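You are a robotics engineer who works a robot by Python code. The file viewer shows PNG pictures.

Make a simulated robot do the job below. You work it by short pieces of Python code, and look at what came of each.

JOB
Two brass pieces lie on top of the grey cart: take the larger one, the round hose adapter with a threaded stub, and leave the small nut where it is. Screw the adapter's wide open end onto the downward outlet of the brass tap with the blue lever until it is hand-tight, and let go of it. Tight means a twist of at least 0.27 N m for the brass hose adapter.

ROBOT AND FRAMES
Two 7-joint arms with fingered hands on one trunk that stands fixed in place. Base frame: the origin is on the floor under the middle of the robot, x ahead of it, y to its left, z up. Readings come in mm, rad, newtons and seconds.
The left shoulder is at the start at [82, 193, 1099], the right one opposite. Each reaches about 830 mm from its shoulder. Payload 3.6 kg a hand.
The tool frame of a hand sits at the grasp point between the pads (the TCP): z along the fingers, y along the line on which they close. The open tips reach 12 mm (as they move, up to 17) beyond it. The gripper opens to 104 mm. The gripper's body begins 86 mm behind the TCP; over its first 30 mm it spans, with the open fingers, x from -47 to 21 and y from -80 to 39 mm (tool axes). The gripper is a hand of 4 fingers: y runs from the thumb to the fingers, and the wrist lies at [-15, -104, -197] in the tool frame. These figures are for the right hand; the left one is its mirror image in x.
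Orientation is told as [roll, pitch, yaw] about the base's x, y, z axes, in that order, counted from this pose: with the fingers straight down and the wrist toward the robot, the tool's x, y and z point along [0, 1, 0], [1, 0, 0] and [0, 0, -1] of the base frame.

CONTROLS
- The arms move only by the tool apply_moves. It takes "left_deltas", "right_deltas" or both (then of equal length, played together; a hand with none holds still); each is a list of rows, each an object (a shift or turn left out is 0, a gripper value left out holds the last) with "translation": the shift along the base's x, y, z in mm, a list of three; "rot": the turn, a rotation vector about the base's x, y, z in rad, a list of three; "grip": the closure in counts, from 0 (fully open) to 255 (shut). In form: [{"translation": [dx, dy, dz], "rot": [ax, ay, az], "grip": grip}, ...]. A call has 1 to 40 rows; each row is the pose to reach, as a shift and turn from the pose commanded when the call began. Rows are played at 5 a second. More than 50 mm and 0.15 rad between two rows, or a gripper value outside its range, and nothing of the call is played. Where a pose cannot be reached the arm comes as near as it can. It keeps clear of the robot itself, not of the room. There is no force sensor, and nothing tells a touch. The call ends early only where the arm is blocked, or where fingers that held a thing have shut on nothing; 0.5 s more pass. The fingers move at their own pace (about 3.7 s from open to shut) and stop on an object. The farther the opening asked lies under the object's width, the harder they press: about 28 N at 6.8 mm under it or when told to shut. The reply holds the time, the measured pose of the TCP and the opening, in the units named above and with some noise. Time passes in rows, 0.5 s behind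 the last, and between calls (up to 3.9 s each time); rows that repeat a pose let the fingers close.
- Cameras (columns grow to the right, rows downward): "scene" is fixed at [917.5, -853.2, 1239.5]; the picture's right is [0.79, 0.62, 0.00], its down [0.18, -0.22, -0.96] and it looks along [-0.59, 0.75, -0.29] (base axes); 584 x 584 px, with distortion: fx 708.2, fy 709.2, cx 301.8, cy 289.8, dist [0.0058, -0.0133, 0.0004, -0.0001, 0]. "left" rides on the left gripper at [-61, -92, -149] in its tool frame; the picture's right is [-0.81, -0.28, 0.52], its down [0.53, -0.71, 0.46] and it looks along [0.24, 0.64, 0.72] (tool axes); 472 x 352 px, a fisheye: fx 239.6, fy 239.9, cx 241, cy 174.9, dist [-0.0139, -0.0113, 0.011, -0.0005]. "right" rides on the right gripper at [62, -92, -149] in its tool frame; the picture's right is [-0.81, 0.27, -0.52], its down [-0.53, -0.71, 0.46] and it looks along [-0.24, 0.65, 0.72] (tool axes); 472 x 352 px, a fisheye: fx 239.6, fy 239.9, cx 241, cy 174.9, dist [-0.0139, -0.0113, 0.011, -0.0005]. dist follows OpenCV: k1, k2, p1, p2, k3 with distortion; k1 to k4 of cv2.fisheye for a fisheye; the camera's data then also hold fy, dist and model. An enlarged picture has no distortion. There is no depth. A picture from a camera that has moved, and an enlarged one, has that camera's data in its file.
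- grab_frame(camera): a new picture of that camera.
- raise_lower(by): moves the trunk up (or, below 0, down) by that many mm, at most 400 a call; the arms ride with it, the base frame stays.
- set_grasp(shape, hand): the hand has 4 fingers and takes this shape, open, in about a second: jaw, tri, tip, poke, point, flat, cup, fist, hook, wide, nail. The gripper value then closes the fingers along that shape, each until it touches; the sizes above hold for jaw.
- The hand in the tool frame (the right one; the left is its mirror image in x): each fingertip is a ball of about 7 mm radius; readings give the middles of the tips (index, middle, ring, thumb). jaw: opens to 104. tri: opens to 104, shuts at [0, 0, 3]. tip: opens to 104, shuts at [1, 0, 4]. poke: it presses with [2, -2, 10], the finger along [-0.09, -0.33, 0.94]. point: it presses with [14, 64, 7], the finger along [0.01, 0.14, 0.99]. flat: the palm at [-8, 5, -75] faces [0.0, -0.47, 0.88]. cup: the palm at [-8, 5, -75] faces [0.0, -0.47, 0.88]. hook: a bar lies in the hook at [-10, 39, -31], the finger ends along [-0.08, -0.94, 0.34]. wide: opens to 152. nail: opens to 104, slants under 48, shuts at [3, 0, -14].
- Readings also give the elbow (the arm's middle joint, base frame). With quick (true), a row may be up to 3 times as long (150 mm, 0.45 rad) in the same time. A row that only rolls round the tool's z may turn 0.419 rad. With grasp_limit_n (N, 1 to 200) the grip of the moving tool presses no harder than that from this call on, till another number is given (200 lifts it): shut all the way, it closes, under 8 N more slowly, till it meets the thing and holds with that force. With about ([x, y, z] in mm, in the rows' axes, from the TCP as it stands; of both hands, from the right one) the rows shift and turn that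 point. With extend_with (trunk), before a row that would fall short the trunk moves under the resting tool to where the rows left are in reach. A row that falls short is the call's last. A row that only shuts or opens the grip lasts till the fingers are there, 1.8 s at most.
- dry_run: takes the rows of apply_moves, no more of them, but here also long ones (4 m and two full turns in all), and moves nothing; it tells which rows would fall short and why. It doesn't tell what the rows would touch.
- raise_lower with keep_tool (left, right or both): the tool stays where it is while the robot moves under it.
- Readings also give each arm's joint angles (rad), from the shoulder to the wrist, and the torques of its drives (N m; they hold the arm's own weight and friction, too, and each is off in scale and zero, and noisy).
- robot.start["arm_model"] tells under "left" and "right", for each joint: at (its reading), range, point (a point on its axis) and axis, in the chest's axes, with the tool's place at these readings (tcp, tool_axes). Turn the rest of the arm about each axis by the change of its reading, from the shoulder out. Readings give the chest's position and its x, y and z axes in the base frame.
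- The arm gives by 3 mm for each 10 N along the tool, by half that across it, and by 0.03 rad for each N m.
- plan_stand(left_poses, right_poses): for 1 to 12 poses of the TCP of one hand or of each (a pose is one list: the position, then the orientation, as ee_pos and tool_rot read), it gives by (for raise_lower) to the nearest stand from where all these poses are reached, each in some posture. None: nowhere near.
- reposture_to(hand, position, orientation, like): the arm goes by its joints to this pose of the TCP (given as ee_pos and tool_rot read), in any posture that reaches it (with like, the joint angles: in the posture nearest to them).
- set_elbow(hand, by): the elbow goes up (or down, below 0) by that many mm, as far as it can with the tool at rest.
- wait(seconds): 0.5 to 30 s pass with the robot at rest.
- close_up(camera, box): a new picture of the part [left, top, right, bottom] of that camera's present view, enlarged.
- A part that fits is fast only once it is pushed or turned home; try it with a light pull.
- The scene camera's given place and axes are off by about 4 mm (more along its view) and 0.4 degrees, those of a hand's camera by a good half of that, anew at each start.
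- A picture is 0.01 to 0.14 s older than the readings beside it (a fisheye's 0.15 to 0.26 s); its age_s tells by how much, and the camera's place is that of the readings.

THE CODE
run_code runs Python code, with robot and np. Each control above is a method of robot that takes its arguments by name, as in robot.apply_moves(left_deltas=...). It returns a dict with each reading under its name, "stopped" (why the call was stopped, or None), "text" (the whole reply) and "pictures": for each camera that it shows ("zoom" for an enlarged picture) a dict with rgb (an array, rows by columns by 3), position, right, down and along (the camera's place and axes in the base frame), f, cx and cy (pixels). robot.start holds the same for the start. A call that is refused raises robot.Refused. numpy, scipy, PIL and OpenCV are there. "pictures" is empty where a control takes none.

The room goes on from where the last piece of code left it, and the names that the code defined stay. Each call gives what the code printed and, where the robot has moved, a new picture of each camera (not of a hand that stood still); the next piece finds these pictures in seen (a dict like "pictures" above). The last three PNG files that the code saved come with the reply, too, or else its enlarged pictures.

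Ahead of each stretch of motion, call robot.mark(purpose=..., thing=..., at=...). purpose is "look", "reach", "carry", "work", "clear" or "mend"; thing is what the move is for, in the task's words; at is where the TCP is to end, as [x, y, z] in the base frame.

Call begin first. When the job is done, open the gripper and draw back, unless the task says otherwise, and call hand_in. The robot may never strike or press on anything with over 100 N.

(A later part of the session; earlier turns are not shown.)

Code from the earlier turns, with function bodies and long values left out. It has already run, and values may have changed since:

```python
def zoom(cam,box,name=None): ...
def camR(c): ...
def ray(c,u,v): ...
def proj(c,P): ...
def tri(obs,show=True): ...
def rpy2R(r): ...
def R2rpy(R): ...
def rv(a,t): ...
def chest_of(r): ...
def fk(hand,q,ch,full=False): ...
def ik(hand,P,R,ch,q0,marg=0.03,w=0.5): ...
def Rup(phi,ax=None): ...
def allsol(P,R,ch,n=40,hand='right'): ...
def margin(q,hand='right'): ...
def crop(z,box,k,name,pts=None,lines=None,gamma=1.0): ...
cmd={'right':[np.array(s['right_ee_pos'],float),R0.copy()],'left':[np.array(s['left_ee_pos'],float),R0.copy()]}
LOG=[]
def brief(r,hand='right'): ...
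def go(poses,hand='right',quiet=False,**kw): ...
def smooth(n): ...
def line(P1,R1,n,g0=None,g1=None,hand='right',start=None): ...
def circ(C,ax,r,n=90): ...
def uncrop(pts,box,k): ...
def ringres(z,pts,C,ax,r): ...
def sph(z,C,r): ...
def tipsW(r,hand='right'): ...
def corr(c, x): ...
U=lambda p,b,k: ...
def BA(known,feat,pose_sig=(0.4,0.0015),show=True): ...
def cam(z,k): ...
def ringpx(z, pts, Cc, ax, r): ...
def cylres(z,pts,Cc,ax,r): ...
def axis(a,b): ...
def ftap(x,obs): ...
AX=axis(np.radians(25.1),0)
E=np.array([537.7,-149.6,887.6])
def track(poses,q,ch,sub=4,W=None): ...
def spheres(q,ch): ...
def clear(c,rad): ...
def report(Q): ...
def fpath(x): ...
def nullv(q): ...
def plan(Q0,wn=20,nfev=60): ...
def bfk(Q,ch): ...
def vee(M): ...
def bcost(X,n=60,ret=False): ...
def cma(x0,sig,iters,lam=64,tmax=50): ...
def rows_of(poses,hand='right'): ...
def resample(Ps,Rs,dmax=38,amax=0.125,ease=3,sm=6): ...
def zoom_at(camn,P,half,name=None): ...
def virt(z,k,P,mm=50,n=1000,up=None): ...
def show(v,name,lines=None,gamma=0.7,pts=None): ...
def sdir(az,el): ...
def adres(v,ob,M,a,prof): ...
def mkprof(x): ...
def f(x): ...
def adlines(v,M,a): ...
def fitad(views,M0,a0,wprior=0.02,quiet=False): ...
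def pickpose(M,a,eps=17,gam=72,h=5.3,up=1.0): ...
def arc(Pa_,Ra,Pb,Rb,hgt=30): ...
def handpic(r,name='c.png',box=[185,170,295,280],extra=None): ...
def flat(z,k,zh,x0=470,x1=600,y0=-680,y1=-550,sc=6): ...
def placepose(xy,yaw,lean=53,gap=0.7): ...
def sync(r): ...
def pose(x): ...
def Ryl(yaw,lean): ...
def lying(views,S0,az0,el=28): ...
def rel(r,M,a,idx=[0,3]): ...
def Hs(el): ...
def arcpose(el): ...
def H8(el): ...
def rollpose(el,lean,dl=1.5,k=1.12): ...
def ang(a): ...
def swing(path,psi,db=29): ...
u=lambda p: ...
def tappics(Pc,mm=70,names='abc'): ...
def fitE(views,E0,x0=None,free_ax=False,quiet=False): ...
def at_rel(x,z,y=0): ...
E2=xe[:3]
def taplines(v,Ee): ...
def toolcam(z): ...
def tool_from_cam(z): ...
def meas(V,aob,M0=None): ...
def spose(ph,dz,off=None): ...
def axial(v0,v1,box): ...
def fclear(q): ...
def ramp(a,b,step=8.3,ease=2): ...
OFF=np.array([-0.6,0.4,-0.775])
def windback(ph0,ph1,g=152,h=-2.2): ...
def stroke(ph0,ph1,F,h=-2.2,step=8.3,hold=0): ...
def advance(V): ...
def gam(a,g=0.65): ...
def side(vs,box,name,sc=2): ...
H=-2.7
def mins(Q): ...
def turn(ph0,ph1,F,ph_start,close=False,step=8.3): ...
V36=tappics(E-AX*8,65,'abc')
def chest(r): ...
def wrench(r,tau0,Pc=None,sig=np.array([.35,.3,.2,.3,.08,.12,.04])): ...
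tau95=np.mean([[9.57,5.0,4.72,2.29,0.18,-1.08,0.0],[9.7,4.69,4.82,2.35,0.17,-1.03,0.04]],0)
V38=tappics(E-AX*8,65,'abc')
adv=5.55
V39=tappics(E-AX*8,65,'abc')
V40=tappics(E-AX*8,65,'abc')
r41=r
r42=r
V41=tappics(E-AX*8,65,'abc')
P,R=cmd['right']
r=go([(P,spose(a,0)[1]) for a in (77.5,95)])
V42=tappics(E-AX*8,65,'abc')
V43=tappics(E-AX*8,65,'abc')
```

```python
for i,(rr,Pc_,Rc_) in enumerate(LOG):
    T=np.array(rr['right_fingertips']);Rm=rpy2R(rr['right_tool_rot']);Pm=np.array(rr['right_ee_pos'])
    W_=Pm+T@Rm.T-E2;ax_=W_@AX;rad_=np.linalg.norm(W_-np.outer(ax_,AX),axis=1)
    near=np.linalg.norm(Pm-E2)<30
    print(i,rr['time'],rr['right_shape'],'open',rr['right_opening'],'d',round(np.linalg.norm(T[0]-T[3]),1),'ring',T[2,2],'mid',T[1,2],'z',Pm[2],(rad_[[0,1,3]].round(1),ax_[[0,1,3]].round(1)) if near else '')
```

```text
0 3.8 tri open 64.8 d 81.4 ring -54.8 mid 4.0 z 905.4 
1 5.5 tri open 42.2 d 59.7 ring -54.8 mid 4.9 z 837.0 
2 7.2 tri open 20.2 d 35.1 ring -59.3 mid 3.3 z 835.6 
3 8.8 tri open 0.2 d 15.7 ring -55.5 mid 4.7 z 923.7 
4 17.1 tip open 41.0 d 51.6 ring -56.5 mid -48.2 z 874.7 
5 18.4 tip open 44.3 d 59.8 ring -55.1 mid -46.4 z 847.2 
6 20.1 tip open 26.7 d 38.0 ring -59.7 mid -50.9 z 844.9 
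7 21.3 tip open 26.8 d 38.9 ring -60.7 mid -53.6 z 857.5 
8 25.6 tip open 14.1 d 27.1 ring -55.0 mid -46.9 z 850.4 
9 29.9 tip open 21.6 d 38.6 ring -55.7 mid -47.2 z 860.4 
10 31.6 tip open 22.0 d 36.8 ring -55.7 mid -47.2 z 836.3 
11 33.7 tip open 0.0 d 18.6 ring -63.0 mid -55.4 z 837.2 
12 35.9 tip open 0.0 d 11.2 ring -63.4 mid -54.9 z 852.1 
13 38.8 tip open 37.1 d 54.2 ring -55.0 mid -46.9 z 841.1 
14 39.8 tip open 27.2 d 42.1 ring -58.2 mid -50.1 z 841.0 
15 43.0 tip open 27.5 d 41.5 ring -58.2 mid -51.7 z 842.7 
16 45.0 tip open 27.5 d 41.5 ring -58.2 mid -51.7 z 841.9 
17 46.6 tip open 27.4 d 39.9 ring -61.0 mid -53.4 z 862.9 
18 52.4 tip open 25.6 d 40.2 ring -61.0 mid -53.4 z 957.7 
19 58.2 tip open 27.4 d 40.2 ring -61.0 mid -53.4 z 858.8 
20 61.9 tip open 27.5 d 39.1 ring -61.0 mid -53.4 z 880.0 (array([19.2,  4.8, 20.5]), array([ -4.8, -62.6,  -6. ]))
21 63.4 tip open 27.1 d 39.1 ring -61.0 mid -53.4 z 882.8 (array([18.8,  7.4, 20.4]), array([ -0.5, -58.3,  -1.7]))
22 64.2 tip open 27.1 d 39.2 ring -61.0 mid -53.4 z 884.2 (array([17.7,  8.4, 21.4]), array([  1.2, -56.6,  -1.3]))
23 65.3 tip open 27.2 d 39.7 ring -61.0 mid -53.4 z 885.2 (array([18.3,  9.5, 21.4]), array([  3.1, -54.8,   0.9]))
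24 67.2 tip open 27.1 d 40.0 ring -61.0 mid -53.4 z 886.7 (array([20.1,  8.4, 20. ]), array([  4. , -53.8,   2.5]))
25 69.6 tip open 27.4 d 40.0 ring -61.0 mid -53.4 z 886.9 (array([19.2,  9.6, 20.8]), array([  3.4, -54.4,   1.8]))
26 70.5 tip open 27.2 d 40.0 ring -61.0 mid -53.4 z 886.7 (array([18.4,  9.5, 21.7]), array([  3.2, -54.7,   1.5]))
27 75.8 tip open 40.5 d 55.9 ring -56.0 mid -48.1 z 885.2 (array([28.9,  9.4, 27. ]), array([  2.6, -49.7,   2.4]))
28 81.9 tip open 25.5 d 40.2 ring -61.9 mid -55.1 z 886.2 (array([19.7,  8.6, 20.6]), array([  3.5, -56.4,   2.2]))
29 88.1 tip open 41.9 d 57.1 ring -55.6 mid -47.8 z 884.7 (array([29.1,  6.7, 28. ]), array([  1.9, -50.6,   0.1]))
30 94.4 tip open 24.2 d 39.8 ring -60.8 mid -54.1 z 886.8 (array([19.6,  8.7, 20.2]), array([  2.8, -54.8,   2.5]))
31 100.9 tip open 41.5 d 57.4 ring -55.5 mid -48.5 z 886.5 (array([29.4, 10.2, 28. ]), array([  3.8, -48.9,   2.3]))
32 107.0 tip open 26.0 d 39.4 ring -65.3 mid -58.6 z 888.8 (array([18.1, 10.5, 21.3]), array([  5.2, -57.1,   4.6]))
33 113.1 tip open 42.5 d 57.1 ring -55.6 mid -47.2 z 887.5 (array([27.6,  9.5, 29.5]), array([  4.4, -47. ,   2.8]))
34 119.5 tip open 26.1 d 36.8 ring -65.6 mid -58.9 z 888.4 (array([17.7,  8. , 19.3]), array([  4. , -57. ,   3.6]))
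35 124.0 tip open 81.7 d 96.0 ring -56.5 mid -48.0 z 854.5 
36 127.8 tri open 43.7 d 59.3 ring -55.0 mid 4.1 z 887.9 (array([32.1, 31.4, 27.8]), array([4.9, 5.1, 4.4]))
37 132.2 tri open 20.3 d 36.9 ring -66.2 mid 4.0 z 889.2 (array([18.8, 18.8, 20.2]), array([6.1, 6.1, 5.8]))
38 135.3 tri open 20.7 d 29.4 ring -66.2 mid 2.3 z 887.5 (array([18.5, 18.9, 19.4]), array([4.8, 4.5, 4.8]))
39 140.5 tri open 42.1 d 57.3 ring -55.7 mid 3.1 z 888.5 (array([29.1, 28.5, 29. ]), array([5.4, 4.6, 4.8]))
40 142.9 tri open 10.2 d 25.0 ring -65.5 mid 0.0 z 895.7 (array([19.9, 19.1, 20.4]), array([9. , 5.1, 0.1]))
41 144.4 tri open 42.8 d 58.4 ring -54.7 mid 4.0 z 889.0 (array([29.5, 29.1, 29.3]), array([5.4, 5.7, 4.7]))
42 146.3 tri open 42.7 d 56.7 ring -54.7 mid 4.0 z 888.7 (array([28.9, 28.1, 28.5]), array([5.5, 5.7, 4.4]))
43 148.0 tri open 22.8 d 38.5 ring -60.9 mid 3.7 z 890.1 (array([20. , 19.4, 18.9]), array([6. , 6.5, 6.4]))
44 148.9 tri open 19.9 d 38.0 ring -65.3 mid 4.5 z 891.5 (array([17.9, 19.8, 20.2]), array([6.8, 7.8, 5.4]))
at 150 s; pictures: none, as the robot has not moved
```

```python
def tipinfo(rr):
    T=np.array(rr['right_fingertips']);Rm=rpy2R(rr['right_tool_rot']);Pm=np.array(rr['right_ee_pos'])
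    W_=Pm+T@Rm.T-E2;ax_=W_@AX;rad_=np.linalg.norm(W_-np.outer(ax_,AX),axis=1)
    p=T[[0,1,3],:2];A_=np.c_[2*p,np.ones(3)];s=np.linalg.solve(A_,(p**2).sum(1))
    print('  rad',rad_[[0,1,3]].round(1),'ax',ax_[[0,1,3]].round(1),'circ',s[:2].round(1),round(np.sqrt(s[2]+s[0]**2+s[1]**2),2))
P,R=cmd['right'];robot.mark(purpose='work',thing='brass hose adapter',at=[float(x) for x in P-AX*6])
r=go([(P-AX*d,R) for d in (2,4,6)]);r45=r
print('  W',wrench(r,tau95)[0]);tipinfo(r)
V44=tappics(E-AX*8,65,'abc')
rr=robot.wait(seconds=0.5);brief(rr);print('  W',wrench(rr,tau95)[0]);tipinfo(rr)
V45=tappics(E-AX*8,65,'abc')
side([V44[0],V45[0]],(50,80,950,800),'a.png',sc=1.1)
side([V44[1],V45[1]],(50,0,950,800),'b.png',sc=1.1)
side([V44[2],V45[2]],(0,0,1000,800),'c.png',sc=0.9)
```

```text
t 150.7 stop None pos [535.8, -150.5, 889.6] rot [-2.713, -0.038, 1.647] open 19.8
  q [1.251, 0.66, -1.421, 1.145, -2.431, -1.555, 1.082] tau [4.87, 4.5, 0.93, -0.18, -0.43, 0.91, 0.41] elb [252.7, -360.5, 897.0] chest [64.7, -0.6, 1110.8]
  tips [[9.3, 17.1, 3.1], [-8.7, 15.0, 5.6], [-24.1, -4.2, -65.3], [4.1, -20.0, 2.6]]
  err(tool) [-2.691 -1.207  5.356] [ 0.002 -0.008 -0.002]
  W [  6.798   1.123 -10.386  -0.142  -0.074   0.106]
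  rad [17.7 18.6 20.6] ax [4.6 7.  4. ] circ [ 2.3 -0.8] 19.26
t 151.2 stop None pos [535.9, -150.5, 889.6] rot [-2.715, -0.036, 1.648] open 19.7
  q [1.251, 0.66, -1.421, 1.145, -2.431, -1.555, 1.082] tau [5.15, 4.5, 0.94, 0.08, -0.38, 0.78, 0.39] elb [252.7, -360.5, 897.0] chest [64.6, -0.6, 1110.8]
  tips [[9.3, 17.1, 3.1], [-8.7, 15.0, 5.6], [-24.1, -4.2, -65.3], [4.1, -20.0, 2.6]]
  err(tool) [-2.601 -1.215  5.398] [-0.    -0.01  -0.002]
  W [  6.267   1.124 -10.035  -0.099  -0.052   0.095]
  rad [17.7 18.5 20.6] ax [4.7 7.  4.1] circ [ 2.3 -0.8] 19.26
at 151 s; pictures: scene, a.png, b.png, c.png
```

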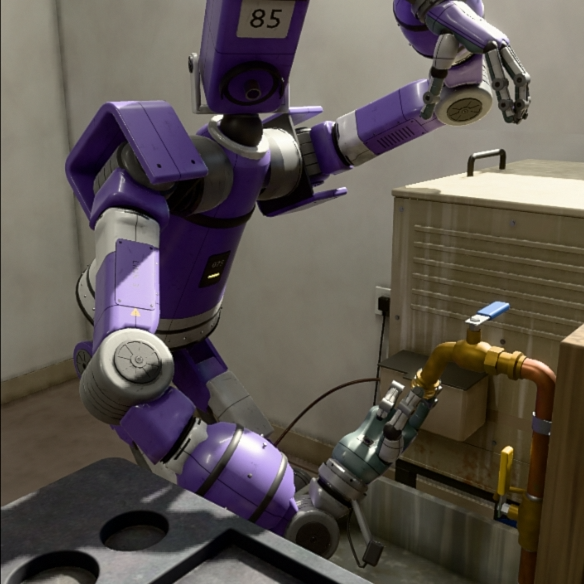

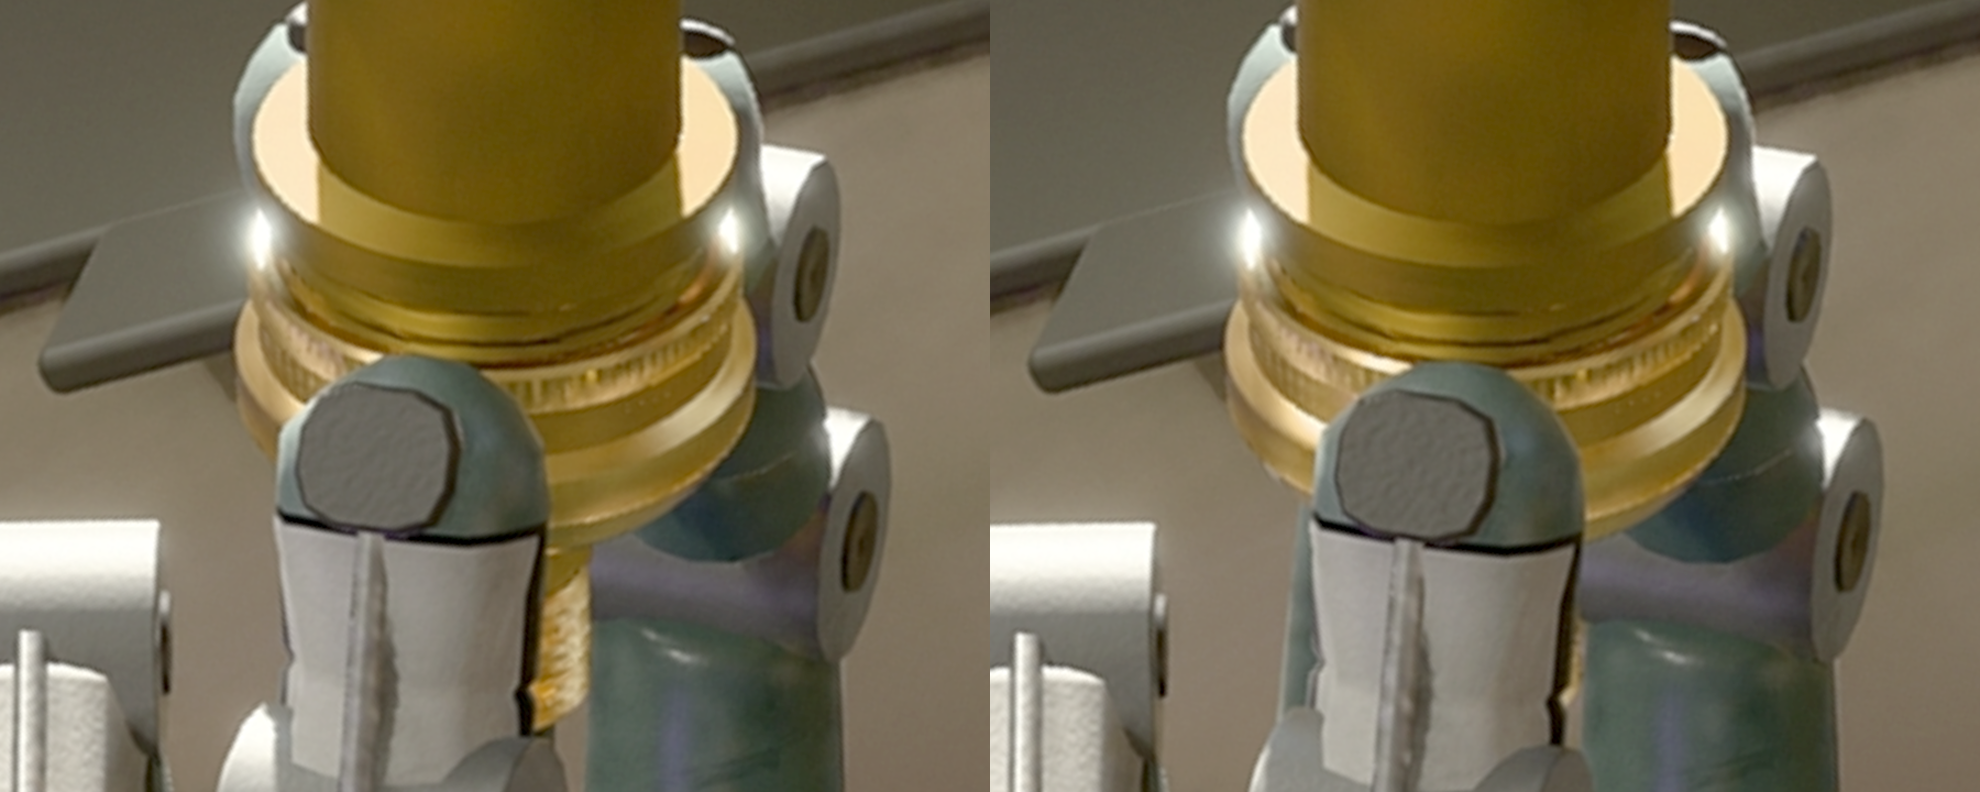

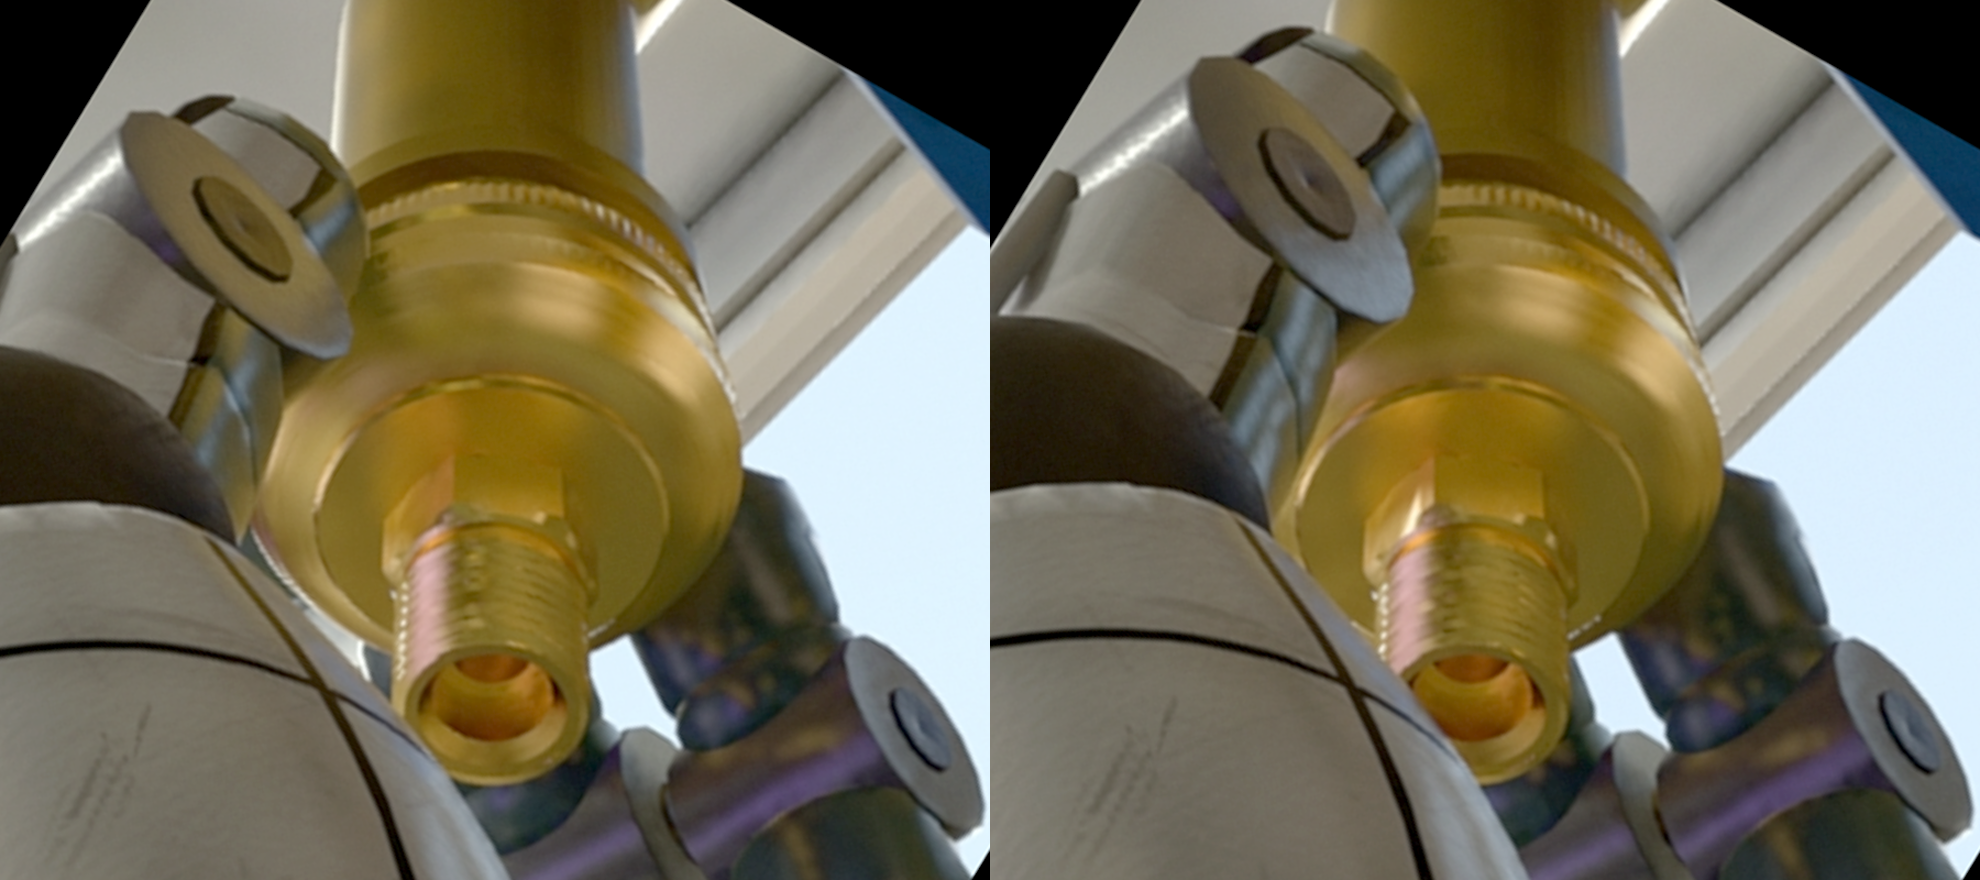

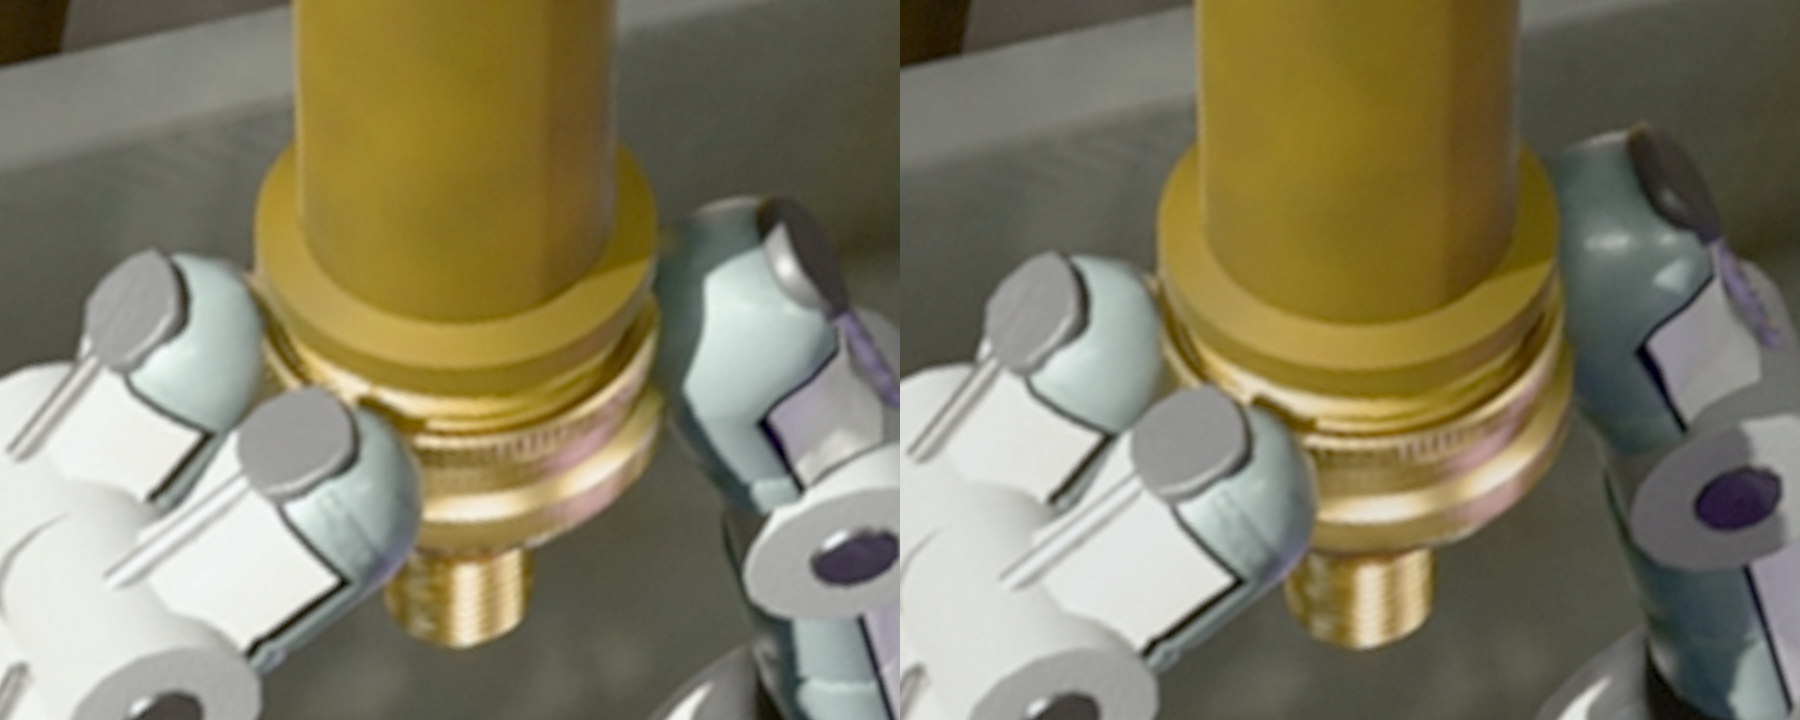

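```python
P,R=cmd['right'];robot.mark(purpose='work',thing='brass hose adapter',at=[float(x) for x in P-AX*4])
r=go([(P-AX*d,R) for d in (1.3,2.7,4)]);r46=r
print('  W',wrench(r,tau95)[0]);tipinfo(r)
V46=tappics(E-AX*8,65,'abc')
```

```text
t 152.3 stop None pos [535.7, -149.3, 887.3] rot [-2.715, -0.041, 1.651] open 19.8
  q [1.248, 0.653, -1.422, 1.131, -2.433, -1.566, 1.086] tau [4.12, 4.79, 0.03, -0.46, -0.55, 1.05, 0.33] elb [252.6, -358.7, 894.2] chest [64.5, -0.6, 1110.8]
  tips [[8.5, 17.6, 3.2], [-8.8, 15.6, 4.6], [-24.1, -4.2, -65.3], [1.8, -20.6, 2.9]]
  err(tool) [-1.704 -0.089  7.23 ] [ 0.003 -0.01   0.003]
  W [  6.643   0.919 -12.64   -0.142  -0.062  -0.015]
  rad [19.3 19.5 20. ] ax [2.6 3.9 2.2] circ [ 1.9 -0.9] 19.67
at 152 s; pictures: scene, a.png, b.png, c.png
```

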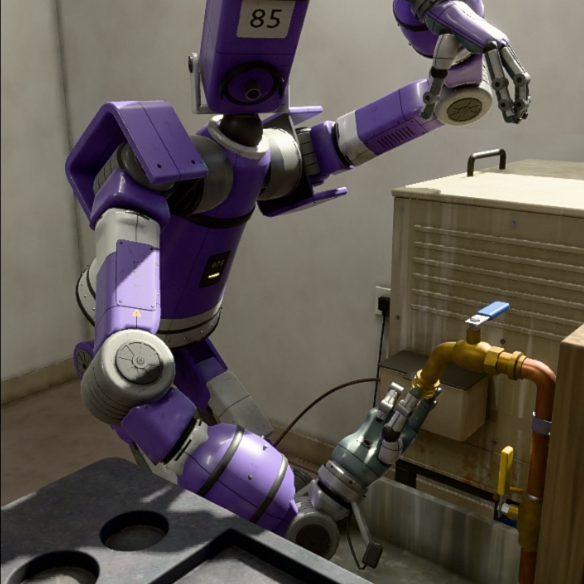

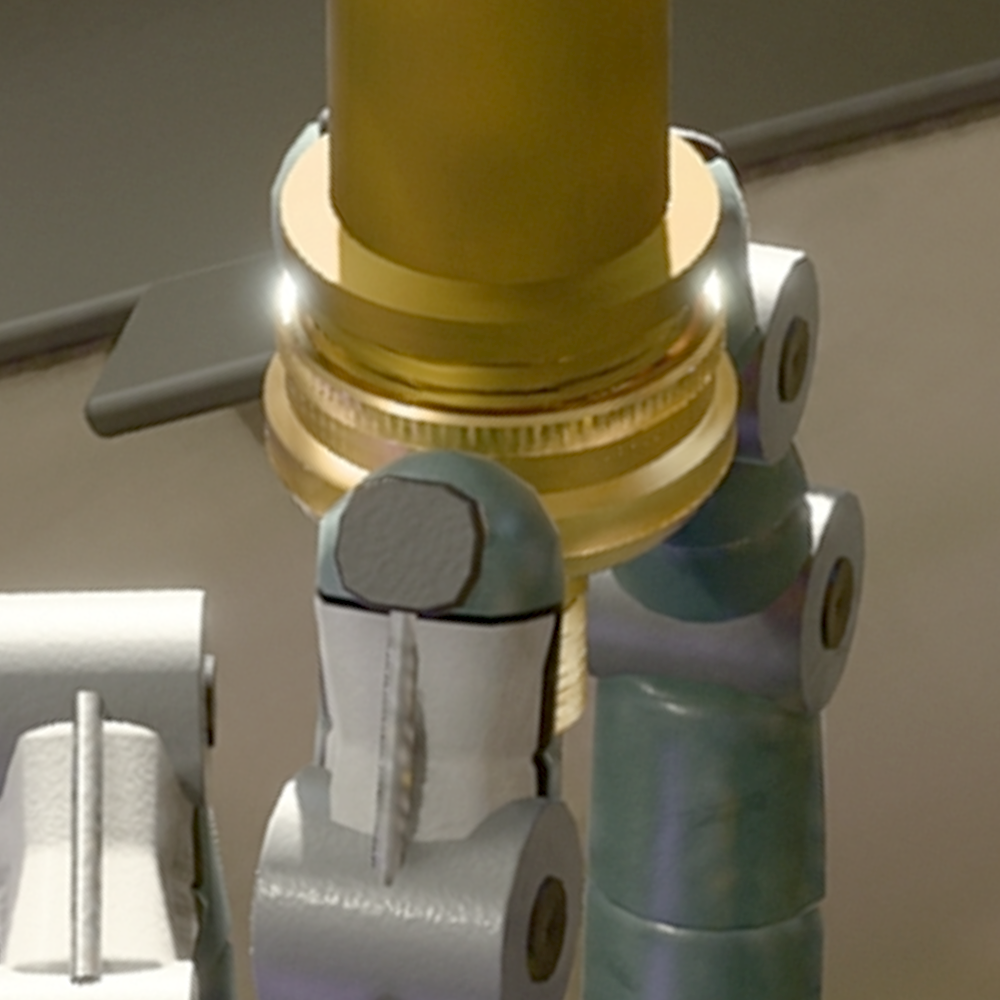

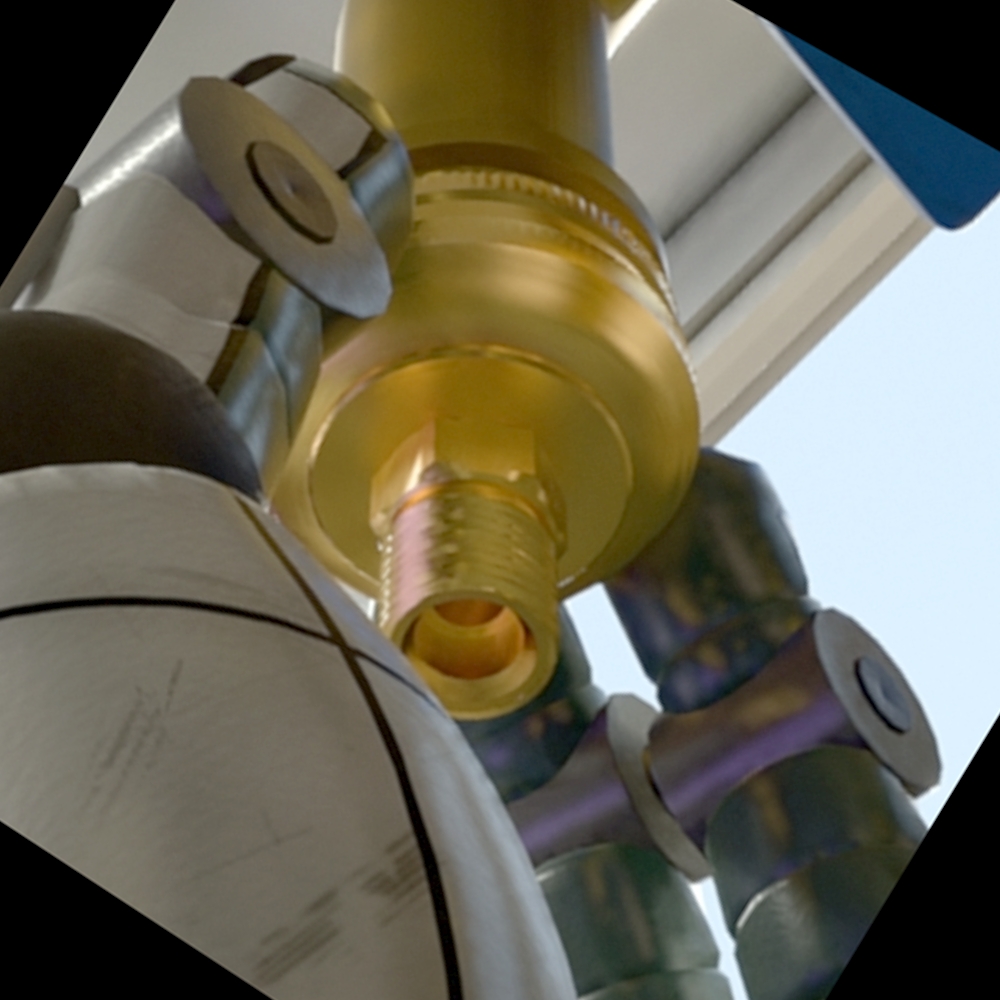

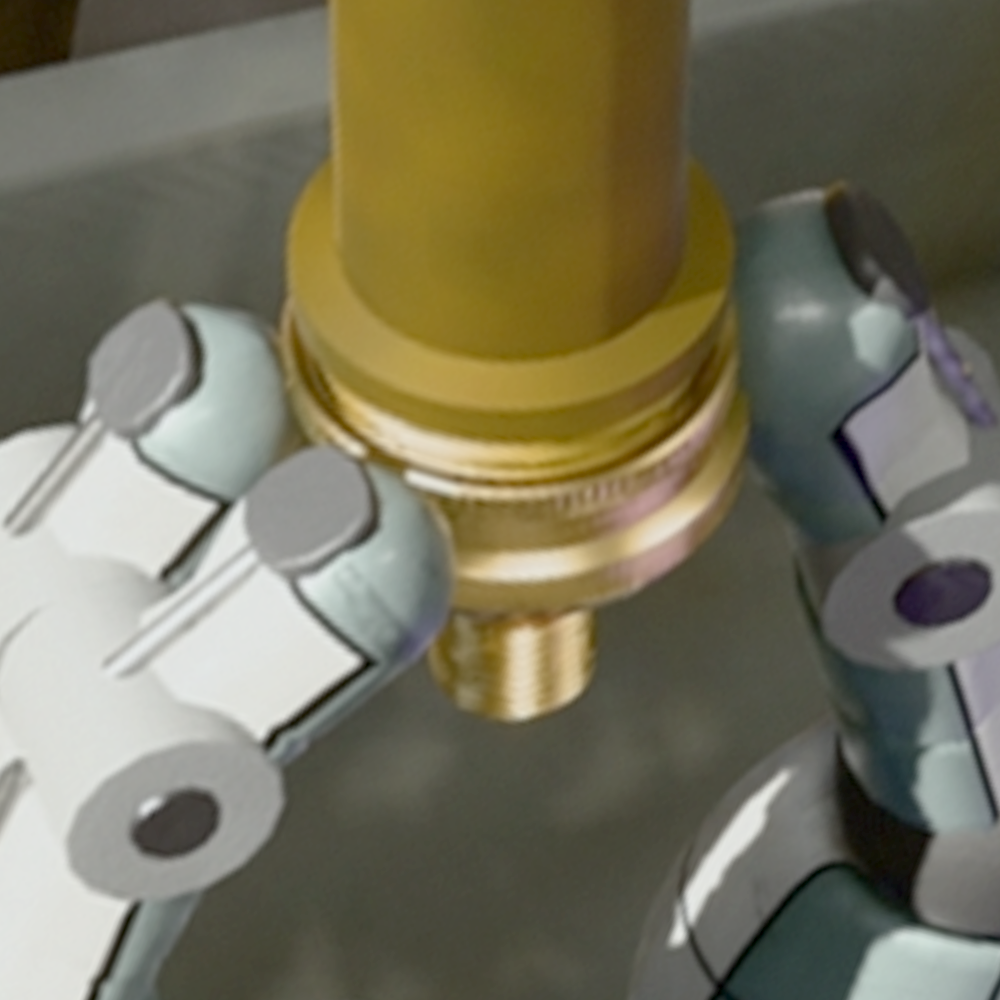

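```python
DZ=0.5
OFF3=OFF+np.array([0.7,0,0])
Pb=spose(95,DZ,OFF3)[0]
robot.mark(purpose='reach',thing='brass hose adapter',at=[float(x) for x in spose(62,DZ,OFF3)[0]])
P,R=cmd['right']
r=go([((P+Pb)/2,R),(Pb,R),(Pb,R,165)]+[spose(a,DZ,OFF3) for a in ramp(95,62)]);r47=r
tau62=np.mean([r42['right_joint torques'],r47['right_joint torques']],0)
tau95=np.mean([[9.57,5.0,4.72,2.29,0.18,-1.08,0.0],[9.7,4.69,4.82,2.35,0.17,-1.03,0.04],r41['right_joint torques']],0)
def twist(rr,ph):
    t0=tau62+(tau95-tau62)*(ph-61)/34;t0[6]=0.02
    w,s,res,J=wrench(rr,t0)
    T=np.array(rr['right_fingertips']);p=T[[0,1,3],:2];c=np.linalg.solve(np.c_[2*p,np.ones(3)],(p**2).sum(1))[:2]
    Mz=(rr['right_joint torques'][6]-t0[6]-J[6,:3]@w[:3]-J[6,4]*0.002*w[0])/J[6,5]-(c[0]*w[1]-c[1]*w[0])/1000
    print('  phi',ph,'F',w[:3].round(1),'Mz',round(Mz,3),'(free fit',round(w[5],3),')');tipinfo(rr)
    return Mz,w[:3],c
robot.mark(purpose='work',thing='brass hose adapter',at=[float(x) for x in Pb])
P,R=cmd['right']
r=go([(P,R,255)]*7+[spose(a,DZ,OFF3) for a in (63.5,65,66.5,68)],grasp_limit_n=200);r48=r
twist(r,68)
V47=tappics(E-AX*8,65,'abc')
```

```text
t 155.4 stop None pos [537.3, -151.1, 887.8] rot [-2.748, 0.197, 1.125] open 37.7
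  q [1.096, 0.771, -1.276, 1.475, -2.248, -1.164, 0.44] tau [8.35, 6.15, 5.54, 4.39, -0.14, -1.17, 0.04] elb [210.5, -388.5, 891.5] chest [64.7, -0.0, 1109.7]
  tips [[8.3, 25.1, 3.8], [-8.5, 25.9, 4.3], [-25.0, -7.0, -55.1], [-0.1, -27.0, 3.2]]
  err(tool) [-0.129 -1.991  0.712] [0.002 0.001 0.004]
t 158.8 stop None pos [537.5, -151.2, 889.3] rot [-2.733, 0.157, 1.218] open 19.8
  q [1.129, 0.768, -1.304, 1.431, -2.29, -1.216, 0.565] tau [5.78, 5.66, 2.56, 4.42, -0.82, -0.54, 0.01] elb [216.4, -388.3, 896.5] chest [64.9, -0.0, 1109.6]
  tips [[7.6, 18.0, 3.0], [-8.9, 17.7, 2.5], [-25.2, -5.2, -65.2], [-1.1, -17.6, 2.6]]
  err(tool) [-0.68  -2.242  2.155] [ 0.003 -0.001 -0.001]
  phi 68 F [-2.4  1.1 -6.1] Mz 0.012 (free fit -0.042 )
  rad [17.6 18.5 19.5] ax [4.9 4.4 4.4] circ [-0.3  1.1] 18.69
at 159 s; pictures: scene, right, a.png, b.png, c.png
```

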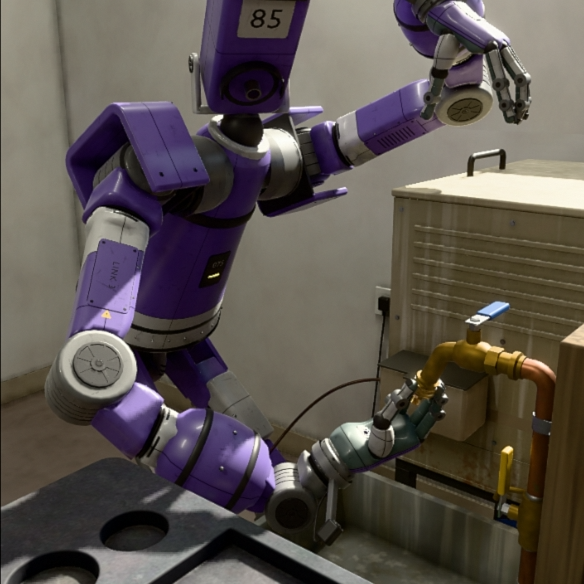

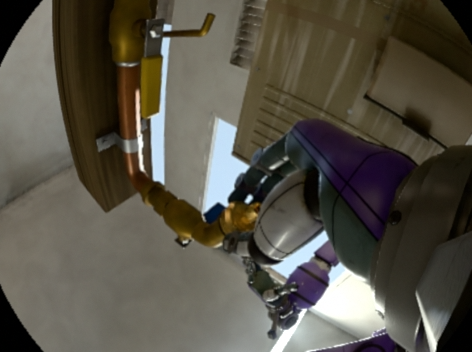

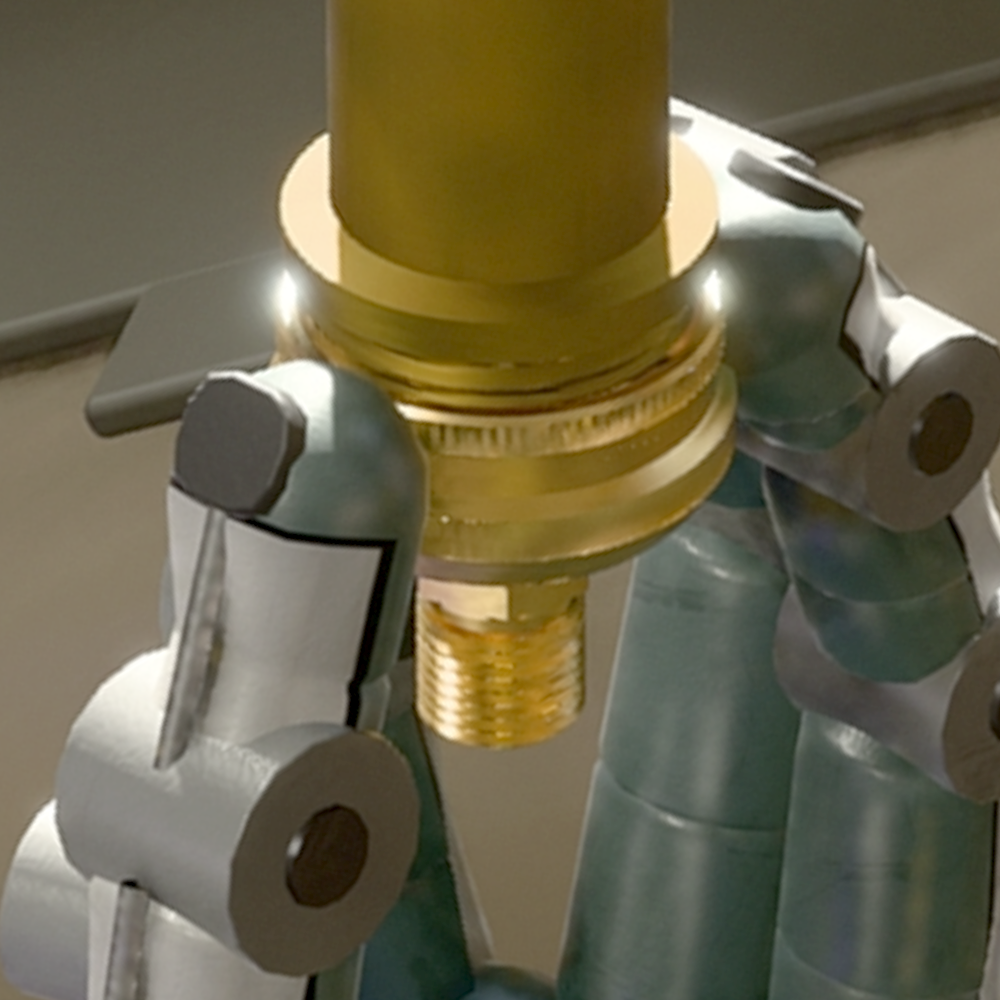

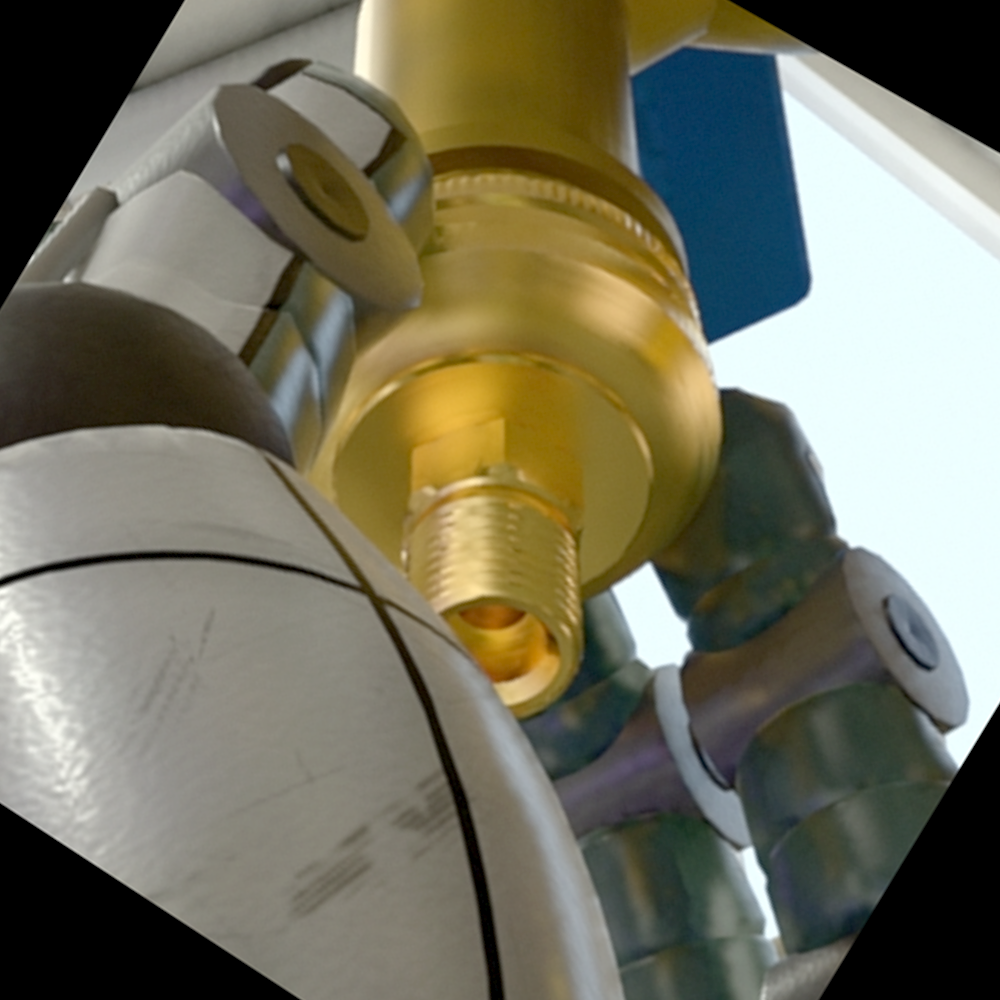

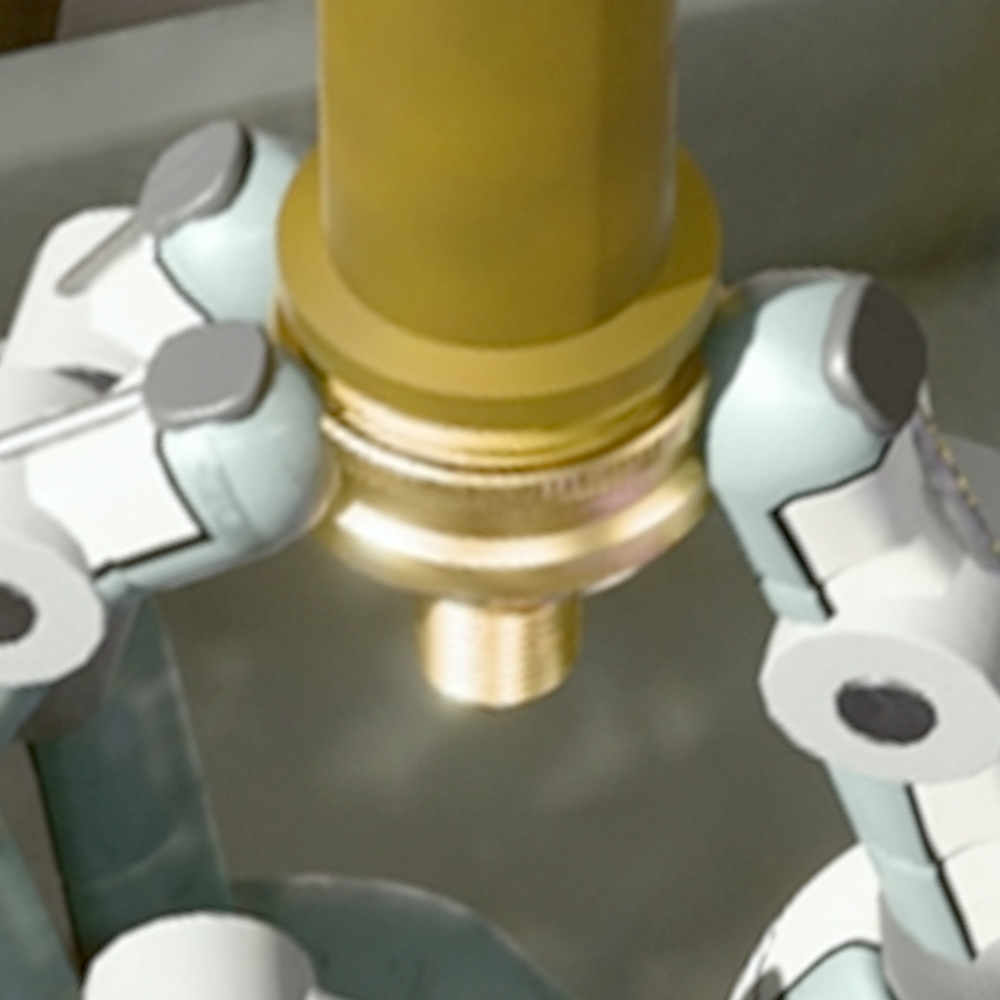

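```python
ph=68
for k in range(3):
    r=go([spose(ph+a,DZ,OFF3) for a in (1.5,3,4.5,6)]);ph+=6
    Mz,F,c=twist(r,ph)
    if r['stopped'] or abs(c[0])>2.5 or abs(r['right_fingertips'][3][0]-c[0])>6: break
V48=tappics(E-AX*8,65,'abc')
```

```text
t 159.9 stop None pos [539.4, -151.3, 889.9] rot [-2.723, 0.122, 1.306] open 19.7
  q [1.161, 0.752, -1.332, 1.374, -2.332, -1.279, 0.686] tau [6.51, 4.75, 2.56, 3.61, -0.94, -0.99, 0.04] elb [224.1, -386.2, 896.0] chest [64.9, -0.0, 1109.7]
  tips [[7.9, 16.9, 2.6], [-8.7, 18.4, 2.4], [-25.2, -5.2, -65.2], [-3.1, -17.8, 2.5]]
  err(tool) [ 0.567 -1.864  3.504] [-0.    -0.003 -0.012]
  phi 74 F [-2.6  1.2 -5.8] Mz 0.062 (free fit 0.108 )
  rad [17.7 18.7 19.4] ax [5.9 5.6 5.7] circ [-1.9  0.9] 18.75
t 160.9 stop None pos [539.2, -151.0, 890.4] rot [-2.713, 0.079, 1.402] open 19.3
  q [1.189, 0.737, -1.358, 1.319, -2.368, -1.344, 0.803] tau [7.08, 3.53, 2.65, 3.97, -1.04, -0.84, 0.12] elb [233.1, -380.7, 898.1] chest [64.9, -0.2, 1109.7]
  tips [[8.9, 16.9, 3.4], [-10.0, 16.8, 3.2], [-25.2, -3.9, -65.9], [-3.1, -17.8, 2.5]]
  err(tool) [-0.029 -1.698  3.872] [-0.    -0.003 -0.012]
  phi 80 F [-2.4  3.4 -4.6] Mz 0.13 (free fit 0.143 )
  rad [18.  18.4 19.3] ax [7.  6.8 6.1] circ [-0.5  0.7] 18.7
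t 161.9 stop None pos [539.9, -150.9, 890.2] rot [-2.706, 0.031, 1.498] open 19.3
  q [1.213, 0.707, -1.379, 1.25, -2.398, -1.422, 0.922] tau [7.19, 3.61, 2.48, 2.89, -0.78, -0.35, 0.33] elb [241.3, -371.9, 895.7] chest [64.7, -0.1, 1109.7]
  tips [[8.5, 15.6, 2.6], [-10.0, 16.8, 3.2], [-25.2, -3.9, -65.9], [-3.1, -17.4, 1.9]]
  err(tool) [ 0.545 -1.549  3.988] [ 0.003 -0.001 -0.009]
  phi 86 F [ 0.9  3.5 -5. ] Mz 0.247 (free fit 0.281 )
  rad [17.1 18.2 18.7] ax [6.4 6.9 5.6] circ [-1.8  0.7] 18.12
at 162 s; pictures: scene, right, a.png, b.png, c.png
```

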